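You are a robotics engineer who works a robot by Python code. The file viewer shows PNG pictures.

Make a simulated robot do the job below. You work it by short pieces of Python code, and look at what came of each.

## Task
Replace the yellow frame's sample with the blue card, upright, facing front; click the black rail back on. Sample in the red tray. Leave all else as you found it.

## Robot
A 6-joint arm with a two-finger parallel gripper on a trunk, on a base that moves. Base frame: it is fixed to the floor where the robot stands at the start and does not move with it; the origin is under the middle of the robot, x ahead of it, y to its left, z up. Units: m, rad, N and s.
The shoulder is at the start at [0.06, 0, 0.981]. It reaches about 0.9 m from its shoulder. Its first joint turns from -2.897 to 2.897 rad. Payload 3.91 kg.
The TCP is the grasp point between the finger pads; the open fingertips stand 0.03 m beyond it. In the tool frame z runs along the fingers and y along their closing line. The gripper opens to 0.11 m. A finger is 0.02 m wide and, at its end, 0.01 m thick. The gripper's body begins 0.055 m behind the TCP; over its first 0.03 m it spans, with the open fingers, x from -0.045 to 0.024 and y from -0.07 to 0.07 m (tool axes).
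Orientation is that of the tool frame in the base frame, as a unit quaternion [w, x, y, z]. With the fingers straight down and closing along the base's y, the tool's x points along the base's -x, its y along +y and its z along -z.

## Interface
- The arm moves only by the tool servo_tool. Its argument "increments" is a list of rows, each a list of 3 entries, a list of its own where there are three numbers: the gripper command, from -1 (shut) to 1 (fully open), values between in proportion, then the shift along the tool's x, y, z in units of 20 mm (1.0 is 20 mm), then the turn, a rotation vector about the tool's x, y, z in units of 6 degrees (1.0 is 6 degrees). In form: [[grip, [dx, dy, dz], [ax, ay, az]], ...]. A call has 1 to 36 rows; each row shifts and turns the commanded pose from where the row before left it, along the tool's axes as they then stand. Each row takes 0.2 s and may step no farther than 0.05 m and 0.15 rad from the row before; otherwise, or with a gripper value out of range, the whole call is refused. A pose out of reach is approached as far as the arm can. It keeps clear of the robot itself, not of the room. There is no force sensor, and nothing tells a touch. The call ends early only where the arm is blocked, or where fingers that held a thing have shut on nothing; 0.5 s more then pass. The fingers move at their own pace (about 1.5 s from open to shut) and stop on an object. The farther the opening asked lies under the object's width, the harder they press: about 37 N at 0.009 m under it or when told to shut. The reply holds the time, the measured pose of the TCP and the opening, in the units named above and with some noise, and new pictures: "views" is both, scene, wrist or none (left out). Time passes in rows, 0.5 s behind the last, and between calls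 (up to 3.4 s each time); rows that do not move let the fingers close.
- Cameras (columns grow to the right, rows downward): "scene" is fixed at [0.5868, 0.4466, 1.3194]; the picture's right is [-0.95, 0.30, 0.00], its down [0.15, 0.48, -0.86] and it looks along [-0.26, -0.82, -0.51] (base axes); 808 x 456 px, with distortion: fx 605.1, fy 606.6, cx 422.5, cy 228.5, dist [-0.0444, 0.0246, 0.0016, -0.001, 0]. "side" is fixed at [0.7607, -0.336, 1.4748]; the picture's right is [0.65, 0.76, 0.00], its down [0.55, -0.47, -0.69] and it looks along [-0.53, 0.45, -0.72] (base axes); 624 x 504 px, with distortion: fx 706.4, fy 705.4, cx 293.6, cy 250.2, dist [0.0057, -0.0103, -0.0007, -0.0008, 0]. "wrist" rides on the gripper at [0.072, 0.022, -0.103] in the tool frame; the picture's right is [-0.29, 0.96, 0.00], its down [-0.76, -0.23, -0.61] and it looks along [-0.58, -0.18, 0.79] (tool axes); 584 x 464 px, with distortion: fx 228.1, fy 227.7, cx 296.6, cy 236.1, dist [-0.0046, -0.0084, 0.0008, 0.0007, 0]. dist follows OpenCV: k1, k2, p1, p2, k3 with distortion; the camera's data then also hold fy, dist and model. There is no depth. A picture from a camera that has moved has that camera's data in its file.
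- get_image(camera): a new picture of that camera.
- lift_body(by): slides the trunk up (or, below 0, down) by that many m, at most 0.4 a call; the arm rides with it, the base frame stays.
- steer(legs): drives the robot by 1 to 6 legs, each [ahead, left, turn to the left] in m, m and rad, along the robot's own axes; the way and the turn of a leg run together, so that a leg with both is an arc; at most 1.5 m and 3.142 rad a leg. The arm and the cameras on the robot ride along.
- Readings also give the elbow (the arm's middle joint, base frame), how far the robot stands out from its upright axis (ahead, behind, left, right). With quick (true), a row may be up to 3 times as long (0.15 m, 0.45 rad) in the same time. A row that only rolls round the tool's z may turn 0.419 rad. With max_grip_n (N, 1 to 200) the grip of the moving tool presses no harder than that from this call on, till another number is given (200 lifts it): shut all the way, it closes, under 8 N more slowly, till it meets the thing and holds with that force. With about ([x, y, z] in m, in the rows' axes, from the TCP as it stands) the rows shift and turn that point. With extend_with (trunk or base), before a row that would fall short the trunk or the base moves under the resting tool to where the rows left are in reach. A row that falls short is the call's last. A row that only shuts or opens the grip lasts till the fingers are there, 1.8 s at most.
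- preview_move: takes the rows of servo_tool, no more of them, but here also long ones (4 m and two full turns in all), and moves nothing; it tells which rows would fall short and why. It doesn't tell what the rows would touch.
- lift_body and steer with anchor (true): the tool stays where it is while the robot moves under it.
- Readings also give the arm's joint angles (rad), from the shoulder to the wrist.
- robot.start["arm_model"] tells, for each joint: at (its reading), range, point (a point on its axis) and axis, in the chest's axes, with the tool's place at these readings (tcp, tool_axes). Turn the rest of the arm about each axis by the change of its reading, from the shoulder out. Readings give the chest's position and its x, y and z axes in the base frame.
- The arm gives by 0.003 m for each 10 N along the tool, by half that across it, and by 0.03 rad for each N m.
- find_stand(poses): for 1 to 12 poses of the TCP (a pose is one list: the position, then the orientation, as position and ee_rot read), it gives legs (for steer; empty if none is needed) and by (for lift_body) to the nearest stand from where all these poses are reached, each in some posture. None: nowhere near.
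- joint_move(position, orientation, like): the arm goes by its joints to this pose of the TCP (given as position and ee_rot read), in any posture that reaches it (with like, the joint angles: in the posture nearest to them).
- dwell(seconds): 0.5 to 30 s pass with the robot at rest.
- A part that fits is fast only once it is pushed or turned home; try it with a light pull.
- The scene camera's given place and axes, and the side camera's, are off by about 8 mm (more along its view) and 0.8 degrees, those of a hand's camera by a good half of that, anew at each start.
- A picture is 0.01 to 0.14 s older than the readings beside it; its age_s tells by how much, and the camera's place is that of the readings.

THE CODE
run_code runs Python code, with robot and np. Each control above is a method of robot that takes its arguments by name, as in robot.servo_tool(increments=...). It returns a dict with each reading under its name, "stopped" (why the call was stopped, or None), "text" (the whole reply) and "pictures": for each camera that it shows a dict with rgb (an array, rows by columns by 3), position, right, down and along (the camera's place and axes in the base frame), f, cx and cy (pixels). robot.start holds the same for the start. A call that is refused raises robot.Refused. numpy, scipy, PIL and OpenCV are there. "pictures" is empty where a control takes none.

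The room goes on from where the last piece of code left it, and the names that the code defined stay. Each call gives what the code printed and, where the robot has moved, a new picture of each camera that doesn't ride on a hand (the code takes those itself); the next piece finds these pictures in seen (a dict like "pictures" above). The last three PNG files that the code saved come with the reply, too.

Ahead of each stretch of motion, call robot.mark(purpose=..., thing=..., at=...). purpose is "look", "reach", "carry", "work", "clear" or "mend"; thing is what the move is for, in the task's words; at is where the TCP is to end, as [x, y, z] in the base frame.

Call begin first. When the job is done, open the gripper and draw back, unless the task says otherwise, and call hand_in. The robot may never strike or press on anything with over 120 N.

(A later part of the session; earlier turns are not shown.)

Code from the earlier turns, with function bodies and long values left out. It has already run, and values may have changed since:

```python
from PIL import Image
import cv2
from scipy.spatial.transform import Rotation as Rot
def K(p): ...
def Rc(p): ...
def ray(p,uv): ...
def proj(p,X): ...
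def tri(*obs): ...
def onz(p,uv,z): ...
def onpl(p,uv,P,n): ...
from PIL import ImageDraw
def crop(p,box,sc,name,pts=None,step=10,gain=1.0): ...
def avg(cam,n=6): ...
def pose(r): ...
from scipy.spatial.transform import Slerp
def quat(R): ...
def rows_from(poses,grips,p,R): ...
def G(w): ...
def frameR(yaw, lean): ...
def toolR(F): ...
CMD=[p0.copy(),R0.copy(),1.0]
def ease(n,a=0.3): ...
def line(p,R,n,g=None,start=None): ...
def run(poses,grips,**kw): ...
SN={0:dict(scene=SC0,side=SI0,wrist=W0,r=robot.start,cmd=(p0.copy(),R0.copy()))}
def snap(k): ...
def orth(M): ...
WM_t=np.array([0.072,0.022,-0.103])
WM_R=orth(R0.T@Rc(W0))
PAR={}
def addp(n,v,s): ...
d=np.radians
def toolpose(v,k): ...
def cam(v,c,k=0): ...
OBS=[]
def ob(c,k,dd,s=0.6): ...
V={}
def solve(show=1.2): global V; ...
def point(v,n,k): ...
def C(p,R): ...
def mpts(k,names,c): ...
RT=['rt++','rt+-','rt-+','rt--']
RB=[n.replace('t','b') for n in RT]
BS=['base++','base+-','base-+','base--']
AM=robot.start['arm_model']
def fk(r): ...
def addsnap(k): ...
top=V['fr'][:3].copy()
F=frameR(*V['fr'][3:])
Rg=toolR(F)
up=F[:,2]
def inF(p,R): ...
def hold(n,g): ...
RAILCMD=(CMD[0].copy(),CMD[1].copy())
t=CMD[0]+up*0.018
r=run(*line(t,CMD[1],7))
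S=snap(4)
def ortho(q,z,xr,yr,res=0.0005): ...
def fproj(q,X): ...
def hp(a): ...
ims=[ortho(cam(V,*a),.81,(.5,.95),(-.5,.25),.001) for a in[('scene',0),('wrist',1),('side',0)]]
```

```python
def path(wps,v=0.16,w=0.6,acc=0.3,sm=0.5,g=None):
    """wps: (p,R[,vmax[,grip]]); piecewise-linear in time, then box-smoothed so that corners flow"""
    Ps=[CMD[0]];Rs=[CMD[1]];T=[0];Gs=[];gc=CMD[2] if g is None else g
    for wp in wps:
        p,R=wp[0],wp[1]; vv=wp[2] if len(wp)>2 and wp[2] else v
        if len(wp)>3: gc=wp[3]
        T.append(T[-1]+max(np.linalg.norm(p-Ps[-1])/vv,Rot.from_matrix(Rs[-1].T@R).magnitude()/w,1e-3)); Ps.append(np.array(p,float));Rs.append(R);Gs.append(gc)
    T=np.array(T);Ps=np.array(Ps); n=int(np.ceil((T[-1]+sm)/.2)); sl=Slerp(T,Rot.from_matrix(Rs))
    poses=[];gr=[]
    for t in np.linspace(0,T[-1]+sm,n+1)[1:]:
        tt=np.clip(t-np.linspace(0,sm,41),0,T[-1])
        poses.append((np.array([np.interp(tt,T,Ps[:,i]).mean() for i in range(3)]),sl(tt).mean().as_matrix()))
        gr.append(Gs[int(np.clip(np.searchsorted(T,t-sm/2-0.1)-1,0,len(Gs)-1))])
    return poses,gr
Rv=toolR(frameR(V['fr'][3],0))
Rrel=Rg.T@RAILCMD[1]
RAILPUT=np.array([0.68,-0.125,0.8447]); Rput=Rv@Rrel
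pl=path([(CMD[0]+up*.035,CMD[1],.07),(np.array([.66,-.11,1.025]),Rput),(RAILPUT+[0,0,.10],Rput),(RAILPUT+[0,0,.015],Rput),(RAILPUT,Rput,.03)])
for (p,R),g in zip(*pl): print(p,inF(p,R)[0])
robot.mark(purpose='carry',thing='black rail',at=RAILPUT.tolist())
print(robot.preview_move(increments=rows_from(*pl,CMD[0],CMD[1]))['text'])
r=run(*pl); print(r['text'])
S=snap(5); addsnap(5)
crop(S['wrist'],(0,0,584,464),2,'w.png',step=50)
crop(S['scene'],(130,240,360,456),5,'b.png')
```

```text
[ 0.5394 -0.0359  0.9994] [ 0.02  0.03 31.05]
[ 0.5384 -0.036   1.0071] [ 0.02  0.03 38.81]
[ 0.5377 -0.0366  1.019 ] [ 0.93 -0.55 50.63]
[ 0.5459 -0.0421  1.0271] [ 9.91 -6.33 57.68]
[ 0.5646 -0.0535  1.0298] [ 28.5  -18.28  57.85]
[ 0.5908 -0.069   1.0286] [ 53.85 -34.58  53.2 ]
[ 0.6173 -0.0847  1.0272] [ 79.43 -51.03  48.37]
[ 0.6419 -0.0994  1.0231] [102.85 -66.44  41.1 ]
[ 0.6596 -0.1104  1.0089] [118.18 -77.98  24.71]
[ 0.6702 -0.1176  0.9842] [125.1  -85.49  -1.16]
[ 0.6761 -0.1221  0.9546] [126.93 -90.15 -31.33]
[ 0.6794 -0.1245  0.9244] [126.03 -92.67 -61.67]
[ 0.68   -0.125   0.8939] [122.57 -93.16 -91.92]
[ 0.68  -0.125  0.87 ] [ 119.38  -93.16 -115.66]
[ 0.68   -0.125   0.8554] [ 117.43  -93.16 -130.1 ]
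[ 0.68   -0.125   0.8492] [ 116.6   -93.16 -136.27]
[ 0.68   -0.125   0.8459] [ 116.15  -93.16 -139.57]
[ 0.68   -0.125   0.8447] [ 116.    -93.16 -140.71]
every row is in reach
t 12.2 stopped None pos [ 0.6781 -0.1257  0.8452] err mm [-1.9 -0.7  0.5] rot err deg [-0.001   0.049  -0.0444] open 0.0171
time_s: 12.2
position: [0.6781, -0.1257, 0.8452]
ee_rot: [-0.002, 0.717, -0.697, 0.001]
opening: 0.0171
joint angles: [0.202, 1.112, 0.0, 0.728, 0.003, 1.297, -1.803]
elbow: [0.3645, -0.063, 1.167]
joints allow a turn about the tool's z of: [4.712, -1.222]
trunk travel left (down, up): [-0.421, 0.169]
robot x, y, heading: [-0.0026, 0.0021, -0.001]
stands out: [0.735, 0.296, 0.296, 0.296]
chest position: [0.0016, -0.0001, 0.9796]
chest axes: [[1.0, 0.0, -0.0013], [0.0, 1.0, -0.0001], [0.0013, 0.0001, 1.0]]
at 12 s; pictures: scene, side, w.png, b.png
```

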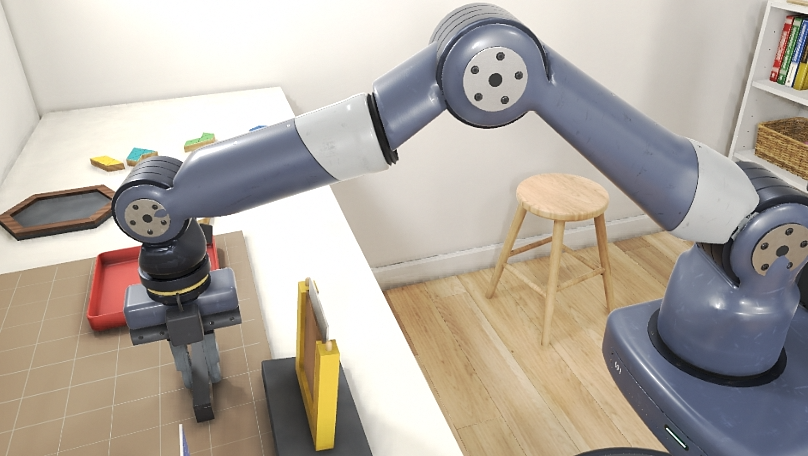

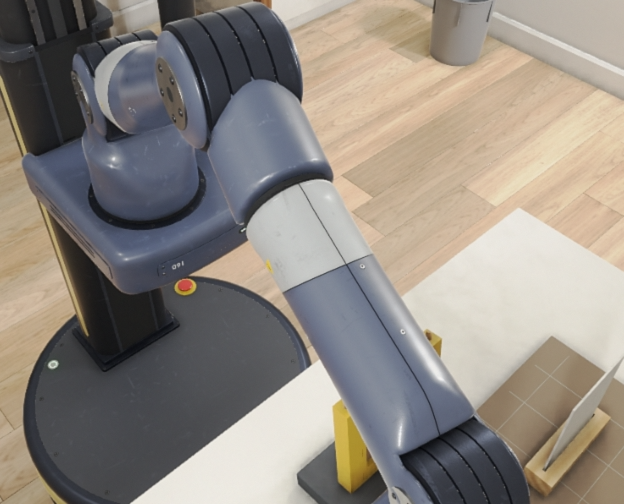

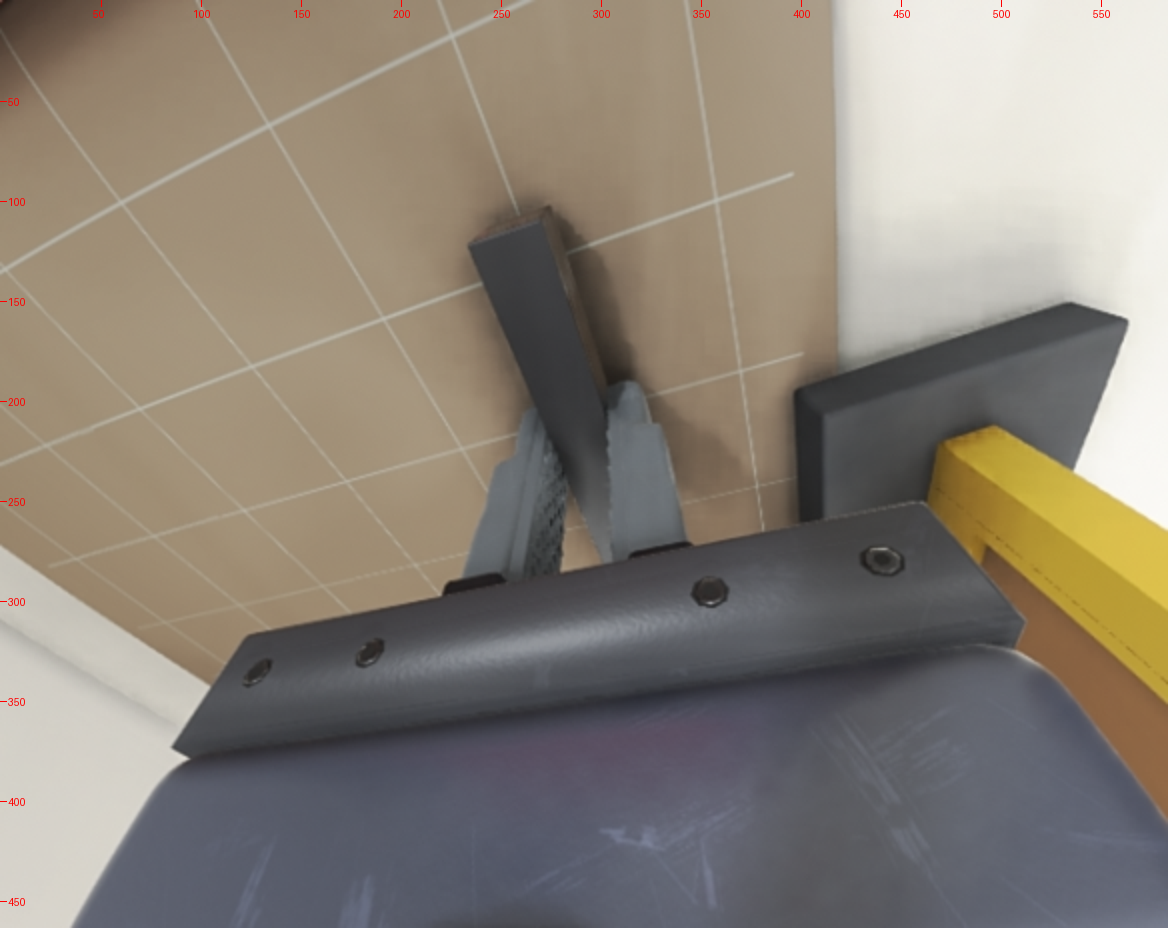

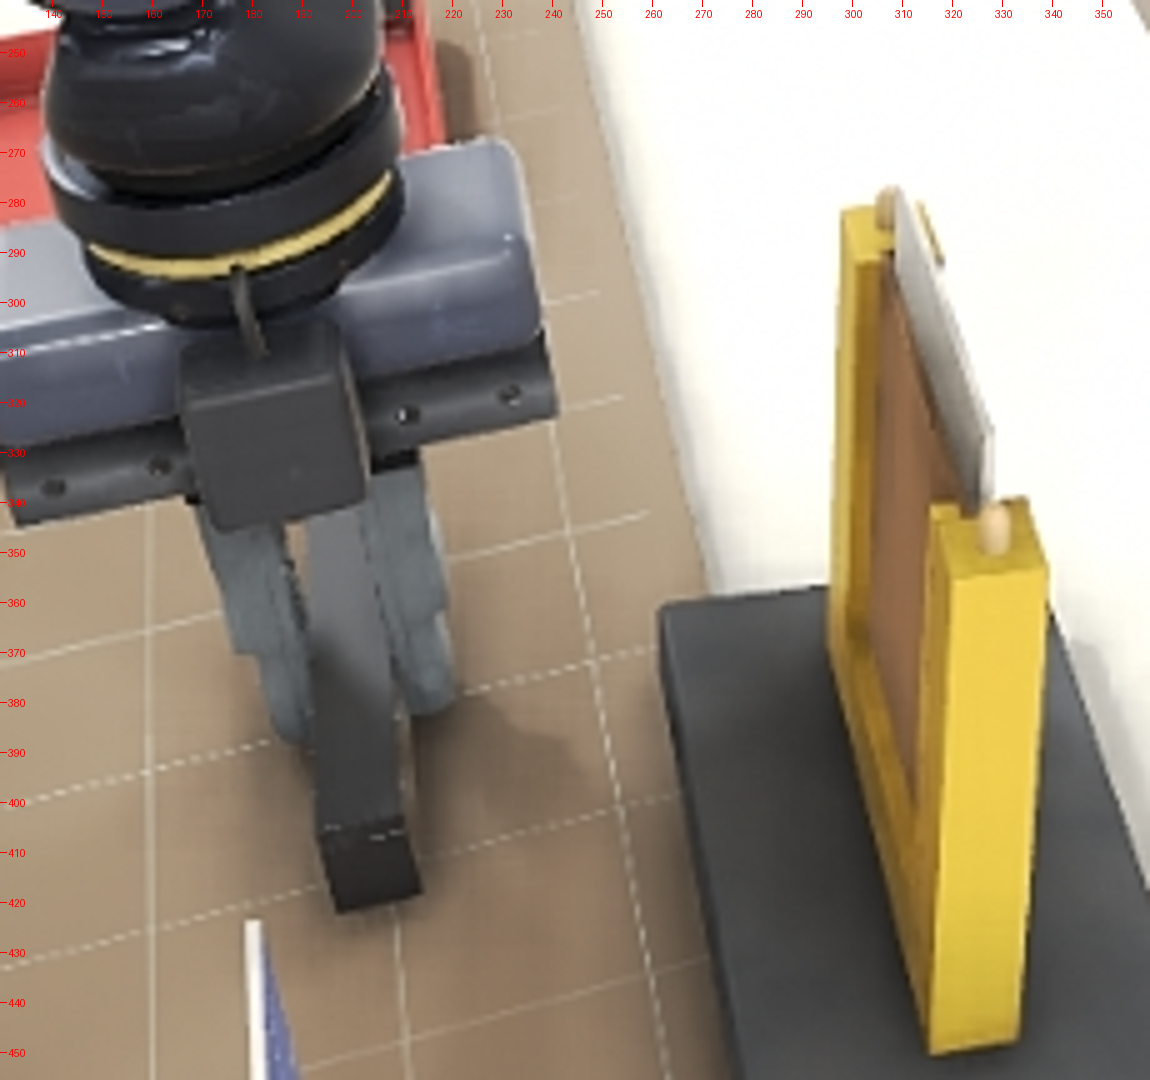

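```python
q=cam(V,'wrist',5)
gp_={(0,0):(357.5,99.5),(2,0):(191.5,159),(3,0):(125.5,182.5),(4,0):(70.5,203.5),(1,-1):(225,17.5),(2,-1):(134,62),(3,-1):(60,101),(0,1):(369.5,184.5),(2,1):(231,223),(3,1):(174,239)}
for k,uv in gp_.items(): print(k,onz(q,uv,.81))
addp('grid',[.63,-.176,.81,d(2.8),.05,.05],[1]*6); V['grid']=PAR['grid'][0].copy(); V['grid'][:3]=onz(q,gp_[0,0],.81)
def gridp(i,j):
    f=lambda v,k: v['grid'][:3]+frameR(v['grid'][3],0)@np.array([i*v['grid'][4],j*v['grid'][5],0]); return f
def findgrid(c,k,i,j):
    q=cam(V,c,k); X0=gridp(i,j)(V,k); M=frameR(V['grid'][3],0); s=np.arange(-.018,.01801,.00025)
    A,B=np.meshgrid(s,s); Pn=X0+np.stack([A.ravel(),B.ravel(),0*A.ravel()],1)@M.T
    uv=fproj(q,Pn); h,w=q['rgb'].shape[:2]
    if uv.min()<1 or uv[:,0].max()>w-2 or uv[:,1].max()>h-2: return
    im=cv2.remap(q['rgb'].astype(np.float32),*[uv[:,a].reshape(A.shape).astype(np.float32) for a in(0,1)],cv2.INTER_CUBIC)
    rb=im[...,0]/(im[...,2]+1)
    if rb.min()<.9 or rb.max()>1.75 or np.percentile(rb,25)<1.2 or im.mean(2).min()<.7*np.median(im.mean(2)): return
    g=im.mean(2); o=[]
    for ax in(0,1):
        pr=g.mean(ax); pr=pr-np.polyval(np.polyfit(s[abs(s)>.006],pr[abs(s)>.006],2),s); pr[abs(s)>.006]=0
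        if pr.max()<5: return
        wg=np.clip(pr-.4*pr.max(),0,None); o.append((wg*s).sum()/wg.sum())
    return fproj(q,(X0+M@np.array(o+[0]))[None])[0]
def addgrid(c,k):
    n=0
    for i in range(0,6):
        for j in range(-5,8):
            if (gridp(i,j)(V,k)-cam(V,c,k)['position'])@cam(V,c,k)['along']<.5*np.linalg.norm(gridp(i,j)(V,k)-cam(V,c,k)['position']): continue
            uv=findgrid(c,k,i,j)
            if uv is not None: OBS.append((c,k,gridp(i,j),uv,.45)); n+=1
    print(c,k,n)
for a in[('scene',0),('side',0),('wrist',0),('wrist',1),('wrist',2),('wrist',3),('wrist',4),('wrist',5)]: addgrid(*a)
def proj(p,X): return fproj(p,np.atleast_2d(np.array(X,float)))
ob('scene',5,{'so--':(140.3,337),'si--':(161.3,333),'si-+':(211,322.3),'so-+':(231.3,318.4)})
ob('wrist',5,{'base+-':(410.5,206.5),'base--':(563.5,159.5),'fb+-':(468.5,221),'fb--':(497,212)},1)
ob('wrist',3,{'base+-':(224.3,78.3),'base--':(316.3,42.8),'fb--':(286,86),'base-+':(347.7,205.3),'rt+-':(233,122),'rt--':(269.8,109.5),'rb--':(274.7,102.3)})
ob('wrist',4,{'base+-':(228.3,78.3),'base--':(314,44.7),'fb--':(286,85),'base-+':(345,199)})
import time; t=time.time(); sd=solve(); print(time.time()-t)
for n in V: print(n,V[n],'+-',sd[n])
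top=V['fr'][:3].copy(); F=frameR(*V['fr'][3:]); Rg=toolR(F); up=F[:,2]
for k in (1,2,3,4,5): print(k,*inF(*toolpose(V,k)),'cmd',*inF(*SN[k]['cmd']))
p5,R5=toolpose(V,5); p3,R3=toolpose(V,3)
print([p5+R5@R3.T@(point(V,n,3)-p3) for n in RB])
crop(SN[5]['scene'],(285,265,350,365),11,'a.png',mpts(5,RB,'scene'),step=5)
```

```text
(0, 0) [ 0.6296 -0.1776  0.81  ]
(2, 0) [ 0.7292 -0.1723  0.81  ]
(3, 0) [ 0.7789 -0.17    0.81  ]
(4, 0) [ 0.8278 -0.1673  0.81  ]
(1, -1) [ 0.6822 -0.2246  0.81  ]
(2, -1) [ 0.7317 -0.2221  0.81  ]
(3, -1) [ 0.7817 -0.2194  0.81  ]
(0, 1) [ 0.6272 -0.1281  0.81  ]
(2, 1) [ 0.726  -0.1233  0.81  ]
(3, 1) [ 0.7748 -0.121   0.81  ]
scene 0 21
side 0 2
wrist 0 1
wrist 1 28
wrist 2 23
wrist 3 24
wrist 4 28
wrist 5 11
rms px 0.26921732908858786
('wrist', 0, 'fb--') [-0.6343 -1.8682]
('wrist', 5, 'base+-') [1.2377 0.7014]
('wrist', 5, 'fb+-') [-0.329  -1.3313]
('wrist', 5, 'fb--') [-0.9401 -0.93  ]
11.998838663101196
scene [-0.0017  0.0046  0.001   0.0068 -0.0016  0.008 ] +- [0.0011 0.0011 0.0017 0.0015 0.0017 0.0012]
side [ 0.0017 -0.0005  0.0056 -0.0057  0.0025 -0.0064] +- [0.0012 0.0013 0.0018 0.0019 0.0019 0.0017]
wrist [ 0.0026 -0.002   0.0002  0.0089 -0.0025 -0.0047] +- [0.0002 0.0005 0.0007 0.0011 0.0013 0.0013]
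fr [ 0.5434 -0.036   0.9689  0.0292  0.1336] +- [0.0004 0.0004 0.0008 0.0021 0.0017]
fd [0.0175 0.1231 0.0247] +- [0.0002 0.0004 0.0005]
base [ 0.0005 -0.0003 -0.1455  0.0884  0.1675] +- [0.0002 0.0003 0.0005 0.0004 0.0006]
tip [0.0098 0.0008 0.0298] +- [0.0001 0.0001 0.0007]
scr [ 0.0229  0.0252  0.0459 -0.0638] +- [0.0003 0.0001 0.0002 0.0007]
matc [0.5807 0.2191 0.8089] +- [0.0008 0.0015 0.0016]
T0 [ 0.0003 -0.0001 -0.0001 -0.0018 -0.0003  0.0003] +- [0.0005 0.0005 0.0005 0.0015 0.0017 0.0015]
T1 [-0.001  -0.0001  0.0007 -0.0004 -0.0008 -0.0024] +- [0.0004 0.0003 0.0004 0.0012 0.001  0.0011]
btilt [-0.0004] +- [0.008]
T2 [ 0.0004  0.0001 -0.0001 -0.0001  0.0004  0.0001] +- [0.0003 0.0003 0.0004 0.0012 0.0011 0.0011]
T3 [ 0.0004 -0.     -0.0001 -0.0002  0.0006  0.0003] +- [0.0004 0.0003 0.0005 0.0012 0.0012 0.0011]
T4 [-0.0007 -0.0002  0.     -0.0008  0.0011  0.0001] +- [0.0004 0.0004 0.0005 0.0014 0.0014 0.0011]
T5 [ 0.0004  0.0003 -0.0003  0.0002 -0.0005  0.0004] +- [0.0005 0.0004 0.0005 0.0016 0.0013 0.0012]
grid [ 0.63   -0.1769  0.8094  0.0502  0.0499  0.0498] +- [0.0005 0.0005 0.0009 0.0017 0.0001 0.0001]
1 [-3.22 -0.41 63.88] [-0.16  0.63 -0.42] cmd [-3.09 -0.27 64.58] [-0.04  0.35 -0.27]
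2 [-0.64  0.78  9.79] [-0.13 -0.27 -0.12] cmd [ 0.14  0.18 10.12] [ 0.08 -0.32 -0.01]
3 [-0.14  0.12 10.26] [-0.13 -0.26 -0.1 ] cmd [ 0.14  0.18 10.12] [ 0.08 -0.32 -0.01]
4 [-0.89  0.28 27.92] [-0.17 -0.23 -0.11] cmd [ 0.14  0.18 28.12] [ 0.08 -0.32 -0.01]
5 [ 114.71  -93.33 -140.55] [ 0.09  7.38 -0.03] cmd [ 116.22  -92.96 -140.91] [ 0.08  7.36 -0.01]
[array([ 0.6855, -0.0636,  0.8101]), array([ 0.6893, -0.1866,  0.8097]), array([ 0.668 , -0.0642,  0.8101]), array([ 0.6717, -0.1872,  0.8096])]
at 12 s; pictures: a.png
```

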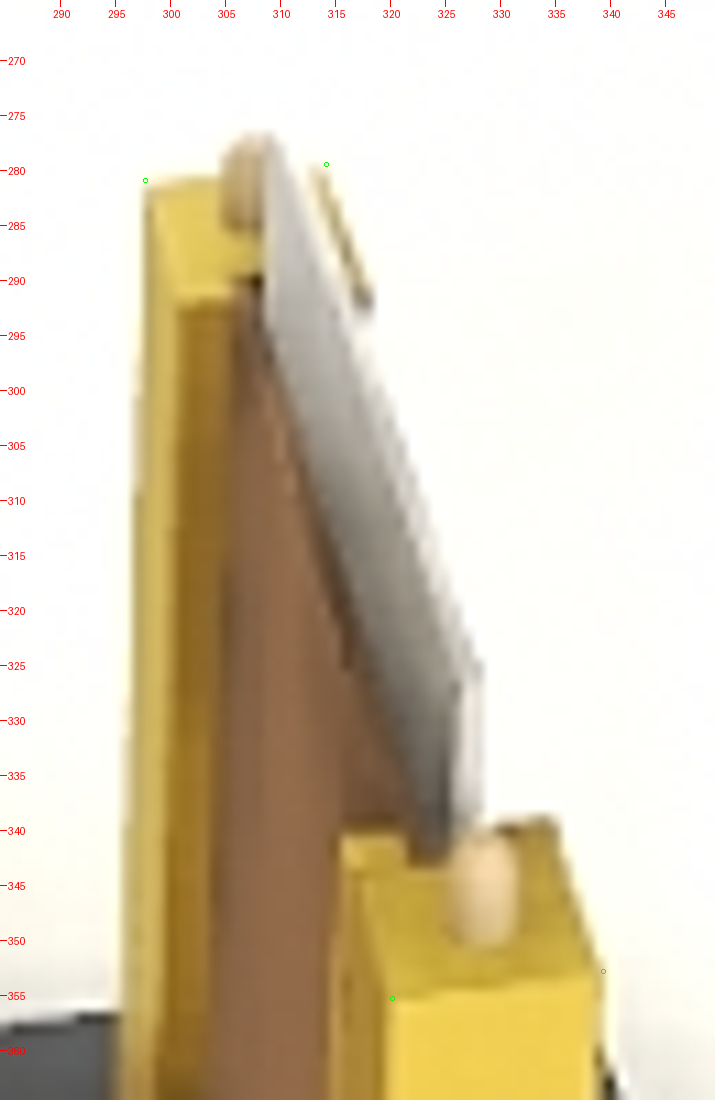

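```python
def FP(x,y,z): return top+F@np.array([x,y,z])
def toF(X): return np.round(F.T@(X-top)*1e3,2)
q=cam(V,'scene',5)
for uv,y in[((327,325.5),.044),((308.8,277),-.044),((326.5,342),.044),((321.3,343),.046)]: print(toF(onpl(q,uv,FP(0,y,0),F[:,1])))
robot.mark(purpose='clear',thing='black rail',at=RAILPUT.tolist())
r=run(*hold(1,G(0.032))); S=snap(6); addsnap(6)
t=FP(0,0,.045)
robot.mark(purpose='reach',thing='sample',at=t.tolist())
pl=path([(RAILPUT+[0,0,.035],Rput,.10),(np.array([.665,-.112,1.01]),Rput),(FP(.04,-.025,.065),Rg),(FP(0,0,.06),Rg),(t,Rg,.06)],v=.18)
r=run(*pl); print(*inF(*pose(r)),*inF(*fk(r)))
S=snap(7); addsnap(7)
crop(S['wrist'],(200,30,380,290),4,'a.png',mpts(7,RB+BS,'wrist'),step=10)
crop(S['side'],(320,300,460,430),8,'b.png',mpts(7,RB,'side'))
crop(S['scene'],(150,240,370,456),5,'c.png')
```

```text
[-0.19 44.   -5.96]
[  0.61 -44.    -9.49]
[ -0.57  44.   -24.94]
[  4.73  46.   -23.73]
t 12.7 stopped None pos [ 0.6802 -0.1254  0.8457] err mm [ 0.2 -0.4  1. ] rot err deg [-0.0832  0.1289 -0.0445] open 0.0323
t 15.9 stopped None pos [ 0.5375 -0.0355  1.0156] err mm [0.0979 0.6685 2.1212] rot err deg [-0.0343  0.1111  0.0306] open 0.0323
[ 0.4   0.67 47.09] [-0.03  0.11  0.03] [ 0.49 -0.28 44.4 ] [-0.09  0.16 -0.11]
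at 16 s; pictures: scene, side, a.png, b.png, c.png
```

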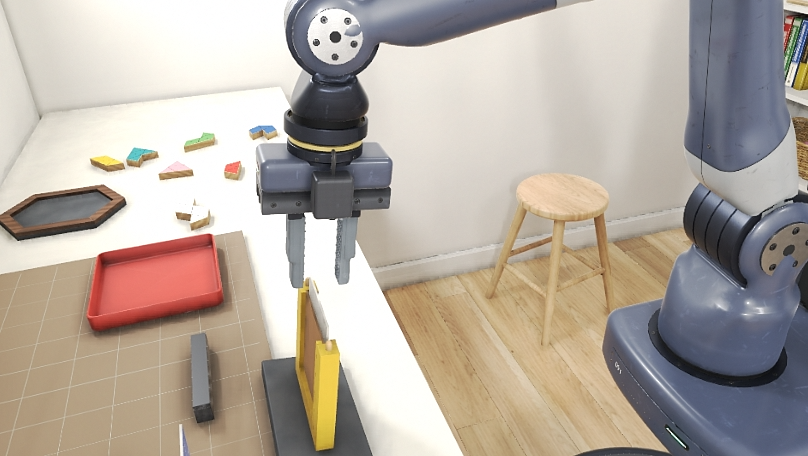

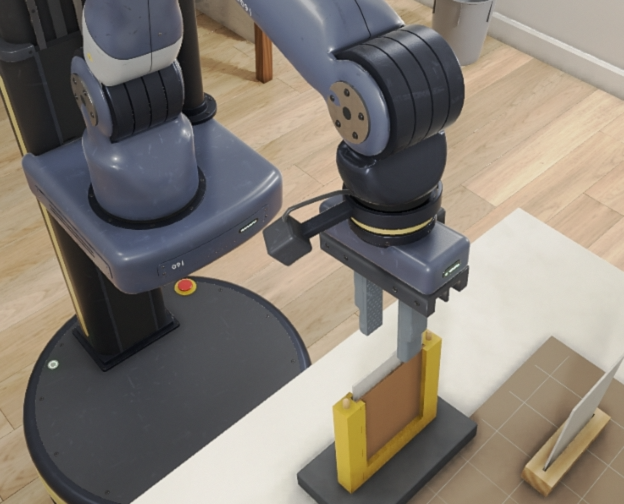

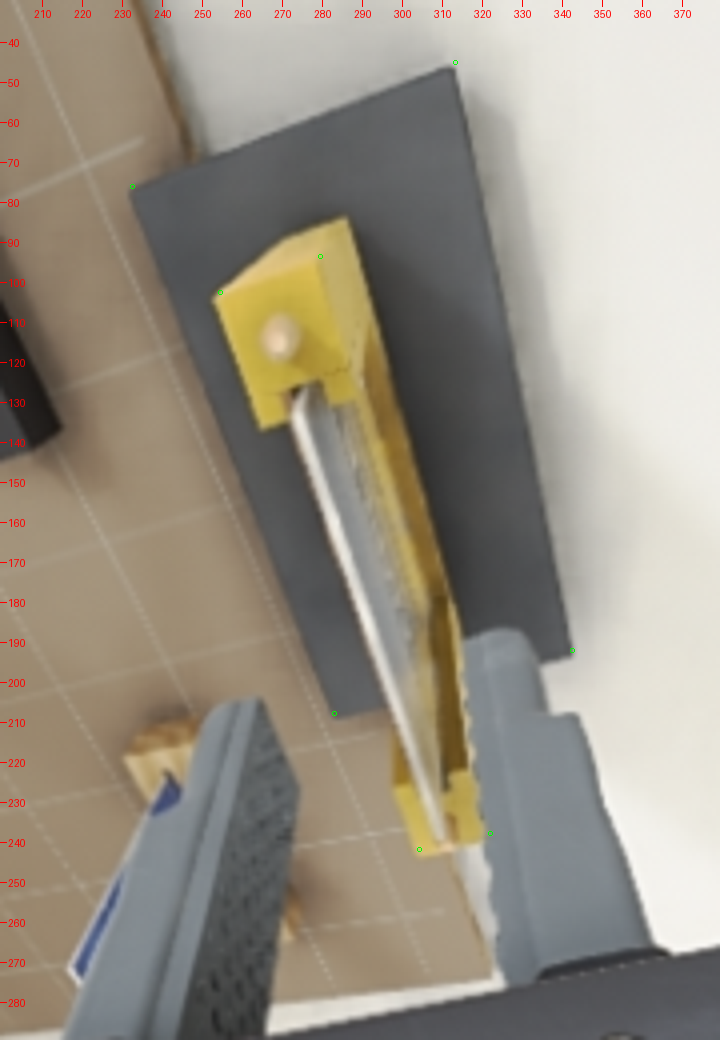

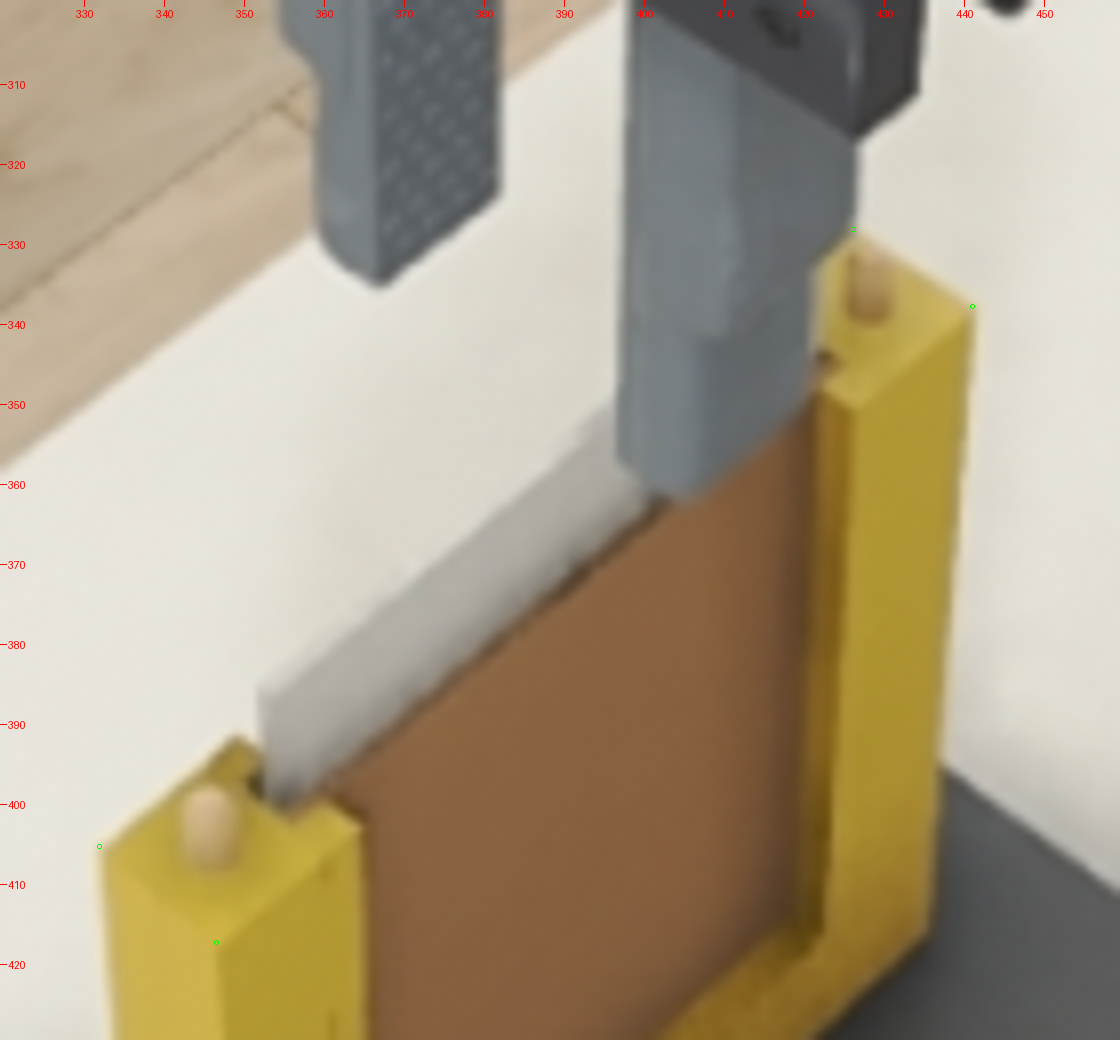

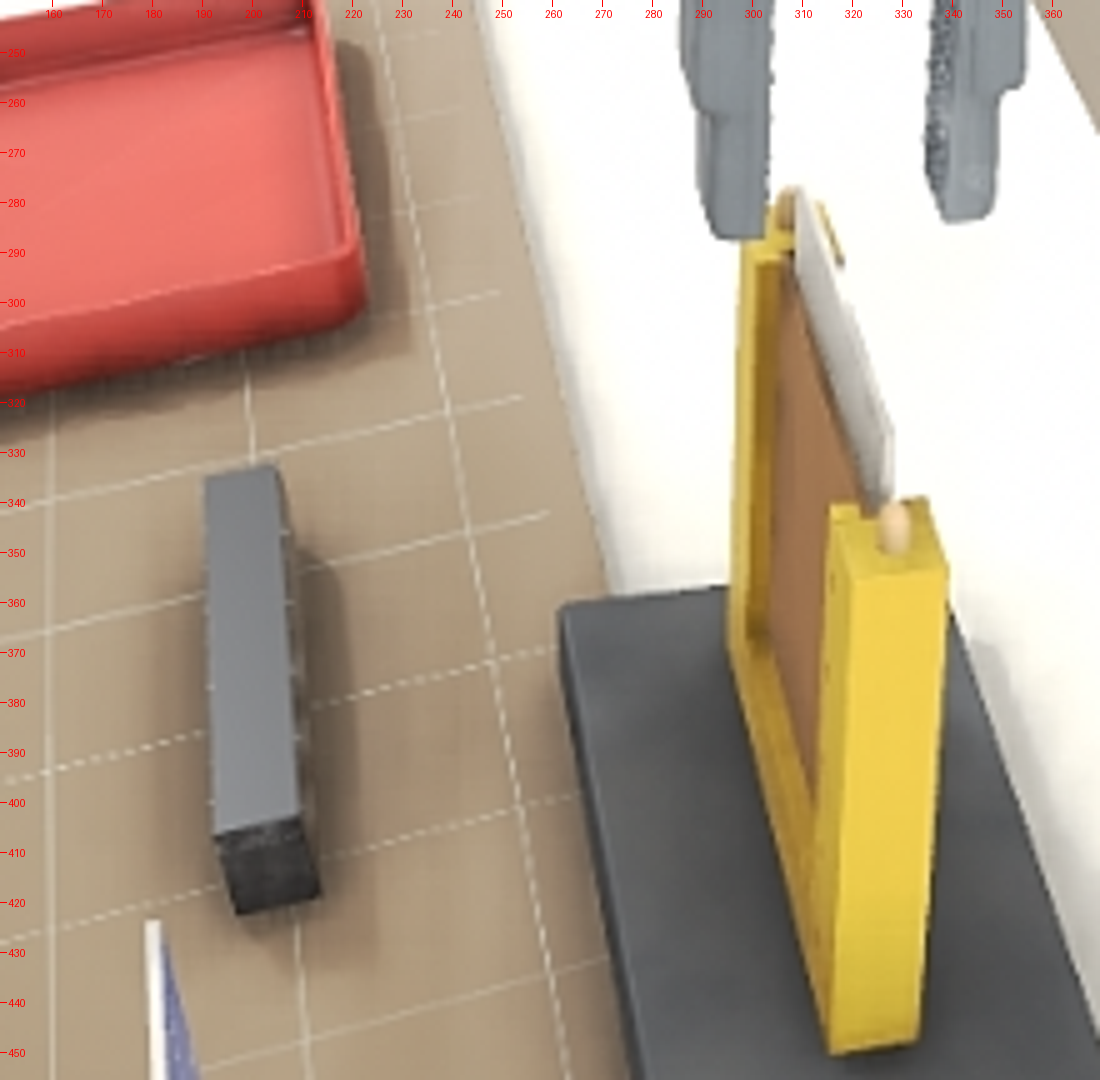

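```python
addp('T7',[0]*6,[.001]*3+[d(.12)]*3)
ob('wrist',7,{'base+-':(231.7,77),'base--':(312.8,45.7),'fb--':(286,83.3),'base-+':(342.6,193.2),'base++':(283,209),'rb+-':(252.7,104),'rb++':(303.5,243.5)})
ob('side',7,{'tip++':(367,335.7),'tip-+':(382.2,323.8)})
addgrid('wrist',7); sd=solve()
top=V['fr'][:3].copy(); F=frameR(*V['fr'][3:]); Rg=toolR(F); up=F[:,2]
print(*inF(*toolpose(V,7)),'cmd',*inF(*SN[7]['cmd']))
X,e=tri((cam(V,'wrist',7),(273.7,132)),(cam(V,'side',7),(352,385.5)),(cam(V,'scene',5),(308.8,277))); print(toF(X),e)
X,e=tri((cam(V,'wrist',7),(310.3,239.5)),(cam(V,'scene',5),(327,325.5))); print(toF(X),e)
def rect(q,O,ex,ey,xr,yr,res=.0001,tick=.005):
    xs=np.arange(xr[0],xr[1],res); ys=np.arange(yr[0],yr[1],res); A,B=np.meshgrid(xs,ys)
    uv=fproj(q,O+np.outer(A.ravel(),ex)+np.outer(B.ravel(),ey)).reshape(A.shape+(2,)).astype(np.float32)
    I=Image.fromarray(cv2.remap(q['rgb'],uv[...,0],uv[...,1],cv2.INTER_CUBIC)); D=ImageDraw.Draw(I)
    for x in np.arange(np.ceil(xr[0]/tick)*tick,xr[1],tick):
        u=(x-xr[0])/res; D.line([u,0,u,8],fill=(255,0,0)); D.text((u-6,10),'%d'%round(x*1e3),fill=(255,0,0))
        for y in np.arange(np.ceil(yr[0]/tick)*tick,yr[1],tick): D.point([u,(y-yr[0])/res],fill=(255,0,0))
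    for y in np.arange(np.ceil(yr[0]/tick)*tick,yr[1],tick):
        u=(y-yr[0])/res; D.line([0,u,8,u],fill=(255,0,0)); D.text((10,u-5),'%d'%round(y*1e3),fill=(255,0,0))
    return np.array(I)
O=FP(0,0,-V['fd'][2])
Image.fromarray(np.vstack([rect(cam(V,c,7),O,F[:,1],F[:,0],(-.07,.07),(-.015,.015)) for c in('wrist','side','scene')])).save('a.png')
```

```text
wrist 7 26
rms px 0.2632106636823954
('scene', 0, 'fb+-') [ 0.1525 -1.1906]
('wrist', 0, 'fb--') [-0.6454 -1.8283]
('wrist', 5, 'base+-') [1.2909 0.6788]
('wrist', 5, 'fb+-') [-0.4028 -1.3501]
('wrist', 5, 'fb--') [-0.9379 -0.9701]
[-0.19  0.55 45.04] [-0.09  0.12 -0.11] cmd [-0.07  0.03 44.82] [-0.   -0.   -0.01]
[ -0.56 -43.8   -8.57] [0.0004, 0.0014, 0.0014]
[-0.68 44.07 -5.99] [0.0005, 0.0005]
at 16 s; pictures: a.png
```

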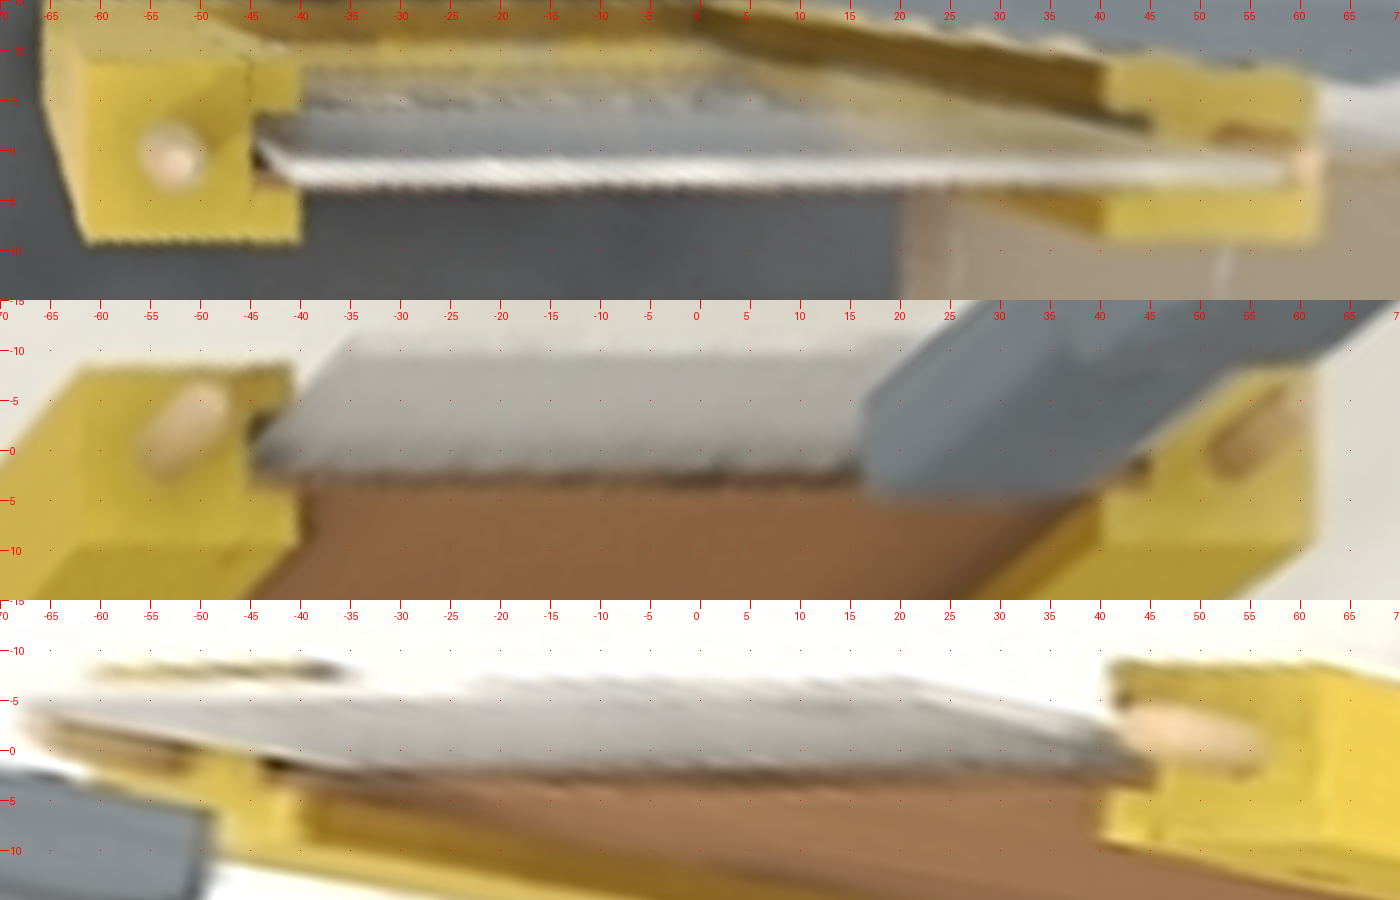

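```python
t=FP(-.0003,-.0002,.0085)
robot.mark(purpose='reach',thing='sample',at=t.tolist())
a,b=line(t,Rg,6,G(0.02)); a.append(a[-1]); b.append(-1)
r=run(a,b); print(*inF(*pose(r)),*inF(*fk(r)))
S=snap(8); addsnap(8)
crop(S['wrist'],(200,30,380,290),4,'a.png',mpts(8,RB+BS,'wrist'),step=10)
t=FP(-.0003,-.0002,.135)
robot.mark(purpose='work',thing='sample',at=t.tolist())
r=run(*line(t,Rg,11)); print(*inF(*pose(r)),*inF(*fk(r)))
S=snap(9); addsnap(9)
crop(S['wrist'],(200,30,380,290),4,'b.png',mpts(9,RB+BS,'wrist'),step=10)
crop(S['side'],(300,220,480,440),5,'c.png',mpts(9,RB,'side'))
```

```text
t 18.1 stopped None pos [ 0.5411 -0.0378  0.9773] err mm [-0.9105 -1.5417 -0.1559] rot err deg [-0.0342  0.1061  0.021 ] open 0.001
[-1.27 -1.71  8.47] [-0.03  0.11  0.02] [-0.35 -0.81  8.05] [-0.11  0.16 -0.08]
t 20.5 stopped None pos [ 0.5253 -0.0359  1.1027] err mm [ 0.1189  0.8526 -0.1305] rot err deg [-0.0258  0.268  -0.1405] open 0.0009
[ -0.17   0.65 134.85] [-0.04  0.27 -0.14] [ -1.3   -0.73 134.59] [-0.06  0.31 -0.22]
at 21 s; pictures: scene, side, a.png, b.png, c.png
```

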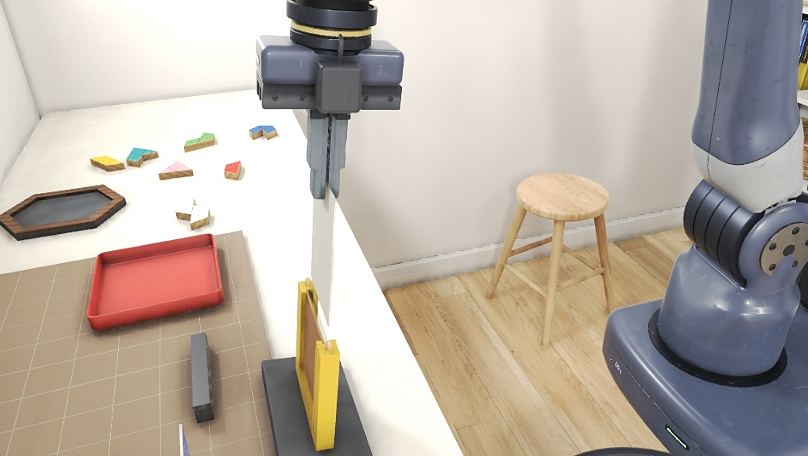

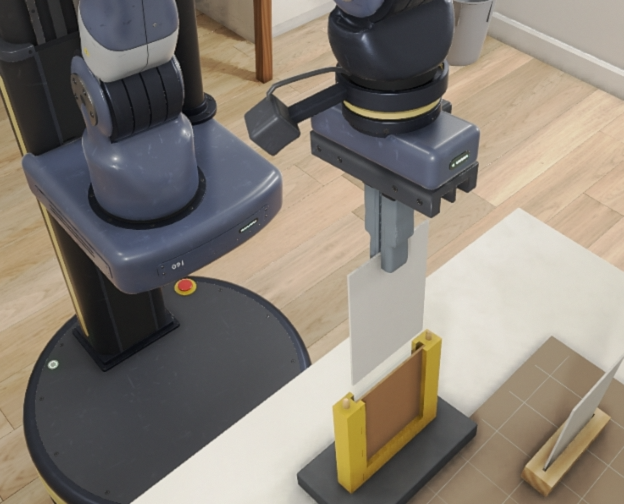

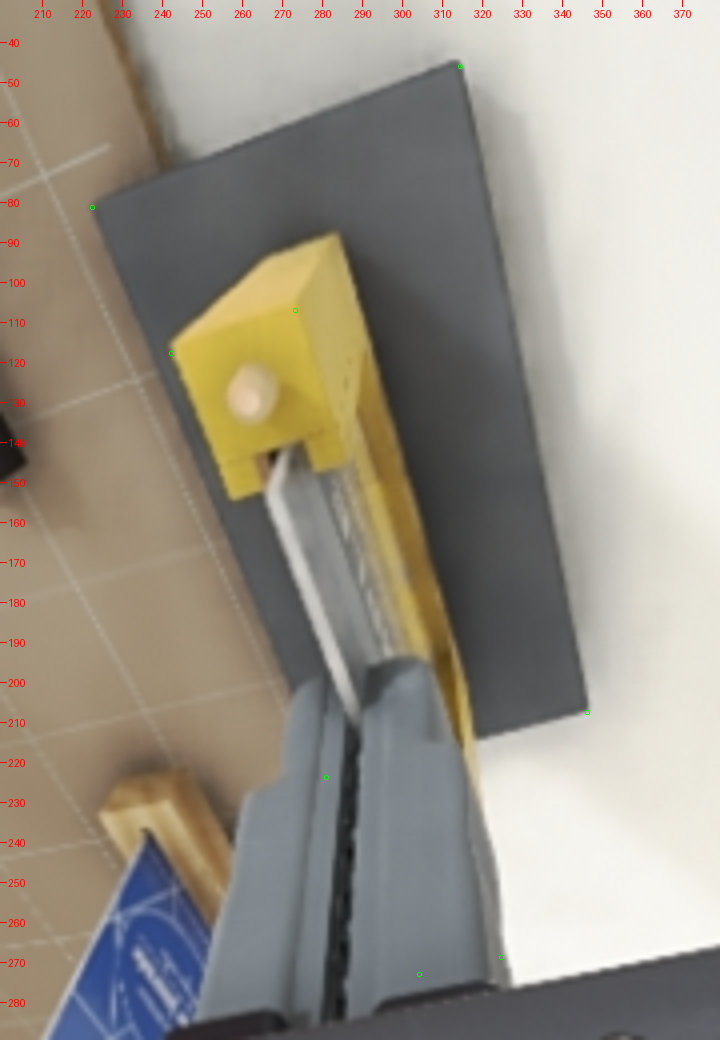

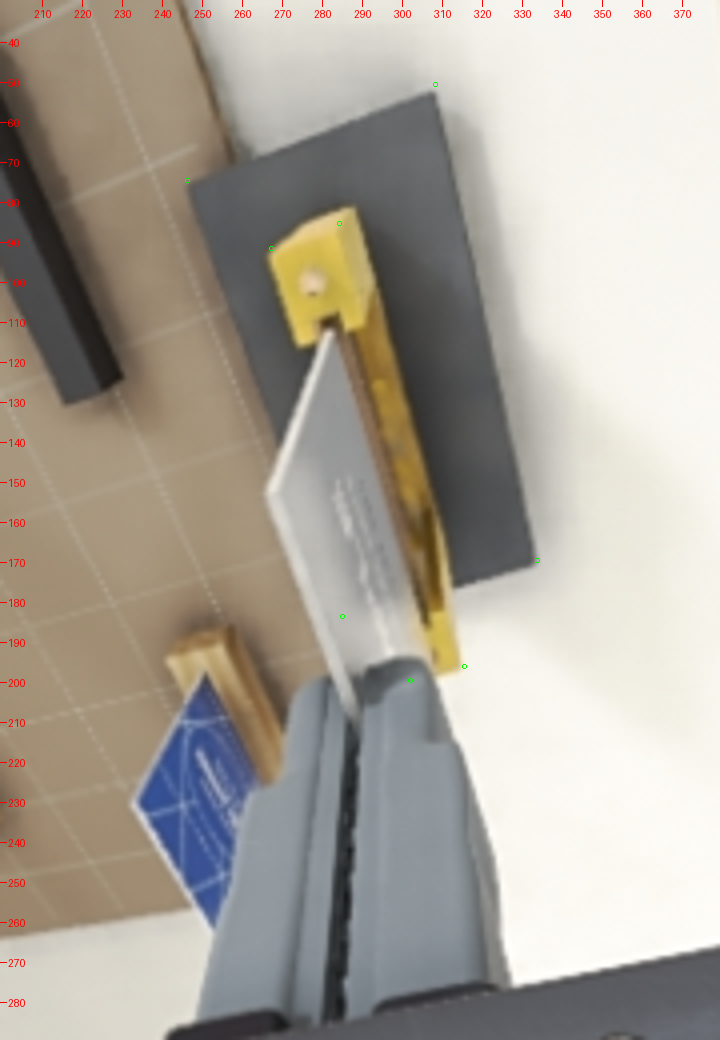

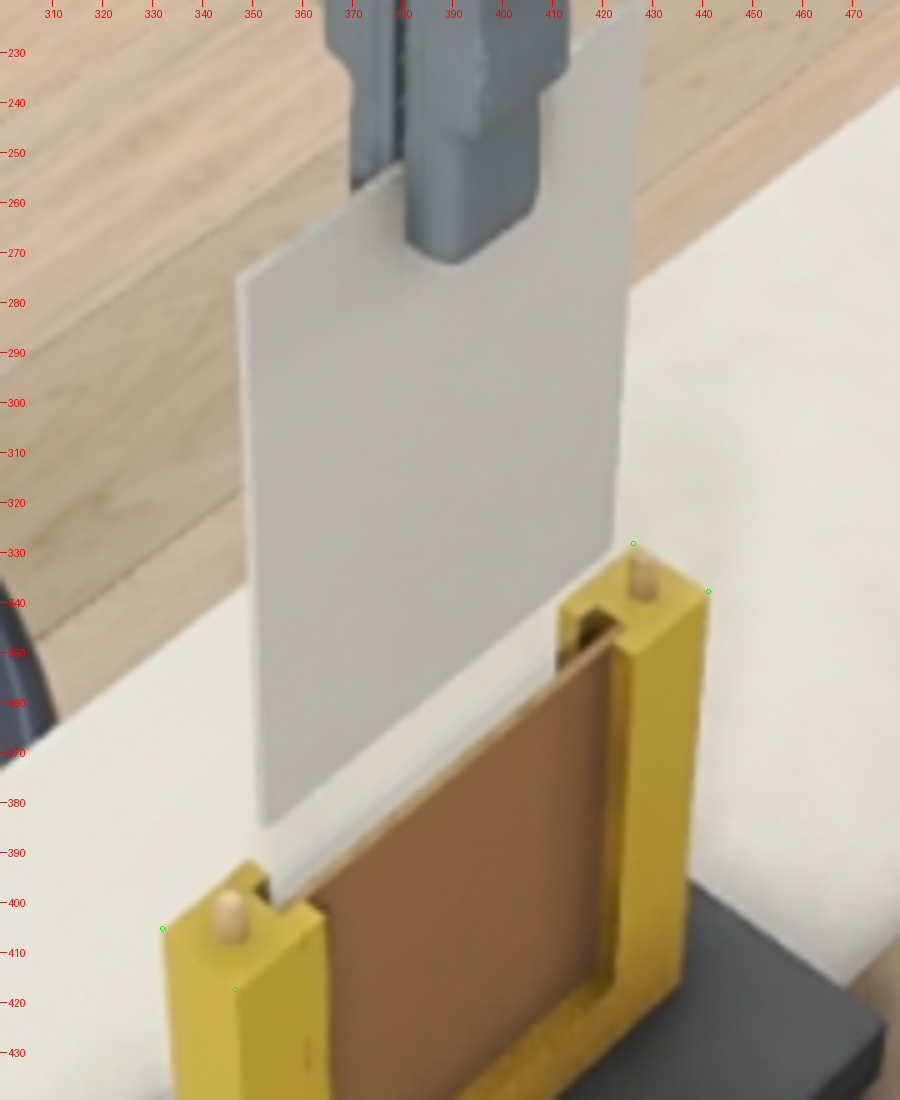

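```python
for k in(8,9): addp('T%d'%k,[0]*6,[.001]*3+[d(.12)]*3)
def addsnap(k): addp('T%s'%k,[0]*6,[.0009]*3+[d(.12)]*3)
SN[9]['wrist']=avg('wrist',24); SN[9]['side']=avg('side',16)
ob('wrist',8,{'base+-':(222.7,80),'base--':(314.7,43.8),'fb--':(284,87.3),'base-+':(346.5,206.7),'rb+-':(242,115.3)})
ob('wrist',9,{'base+-':(246,75.5),'base--':(308,52),'fb--':(288,81),'base-+':(333.5,170.7),'rb+-':(266.3,93),'rb-+':(314.8,197.2)})
addgrid('wrist',8);addgrid('wrist',9); sd=solve(1.6)
top=V['fr'][:3].copy(); F=frameR(*V['fr'][3:]); Rg=toolR(F); up=F[:,2]
for k in(8,9): print(*inF(*toolpose(V,k)),'cmd',*inF(*SN[k]['cmd']))
for nm,o in dict(tl=[('wrist',(266.7,152)),('side',(347.6,275))],bl=[('wrist',(282.3,111.7)),('side',(352,384.5))]).items():
    X,e=tri(*[(cam(V,c,9),uv) for c,uv in o]); print(nm,toF(X),e)
print('br',toF(onpl(cam(V,'side',9),(422,329.3),FP(.0005,0,0),F[:,0])))
B1,e=tri((cam(V,'scene',0),(180,423.5)),(cam(V,'side',0),(573,410.3)),(cam(V,'wrist',9),(232.8,230.3)),(cam(V,'wrist',4),(212.3,281.8)),(cam(V,'wrist',3),(208.5,294))); print(B1,e)
B2,e=tri((cam(V,'wrist',0),(553,307)),(cam(V,'side',0),(624.5,353.5))); print(B2,e)
B3,e=tri((cam(V,'side',0),(544.5,468.5)),(cam(V,'wrist',9),(250.3,197.5)),(cam(V,'wrist',8),(235.5,237.5))); print(B3,e)
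O=FP(0,0,-V['fd'][2])
Image.fromarray(np.vstack([rect(cam(V,c,9),O,F[:,1],F[:,0],(-.07,.07),(-.015,.015)) for c in('wrist','side','scene')])).save('a.png')
ey=frameR(d(2),0)[:,1]
Image.fromarray(np.hstack([rect(cam(V,'wrist',k),B1-[.001,0,0],-ey,np.array([0,0,-1.]),(-.1,.01),(-.01,.13),.00025,.02) for k in(8,9,0)])).save('b.png')
crop(SN[9]['wrist'],(0,0,584,464),2,'w.png',step=50)
```

```text
wrist 8 23
wrist 9 27
rms px 0.25660800016289753
('wrist', 0, 'fb--') [-0.6407 -1.7857]
[-0.82 -0.51  8.37] [-0.07  0.16 -0.09] cmd [-0.35 -0.15  8.5 ] [ 0. -0.  0.]
[ -1.33   0.06 135.15] [-0.13  0.22 -0.13] cmd [ -0.36  -0.16 135.  ] [ 0. -0.  0.]
tl [ -1.15 -43.58 120.02] [0.0001, 0.0001]
bl [ -2.13 -43.46  -7.08] [0.0002, 0.0002]
br [ 0.5  43.43 -5.03]
[0.6748 0.0609 0.9362] [0.0001, 0.0002, 0.0004, 0.0003, 0.0001]
[0.6705 0.1502 0.9339] [0.0003, 0.0003]
[0.6781 0.0607 0.8326] [0.0001, 0.0006, 0.0006]
at 21 s; pictures: a.png, b.png, w.png
```

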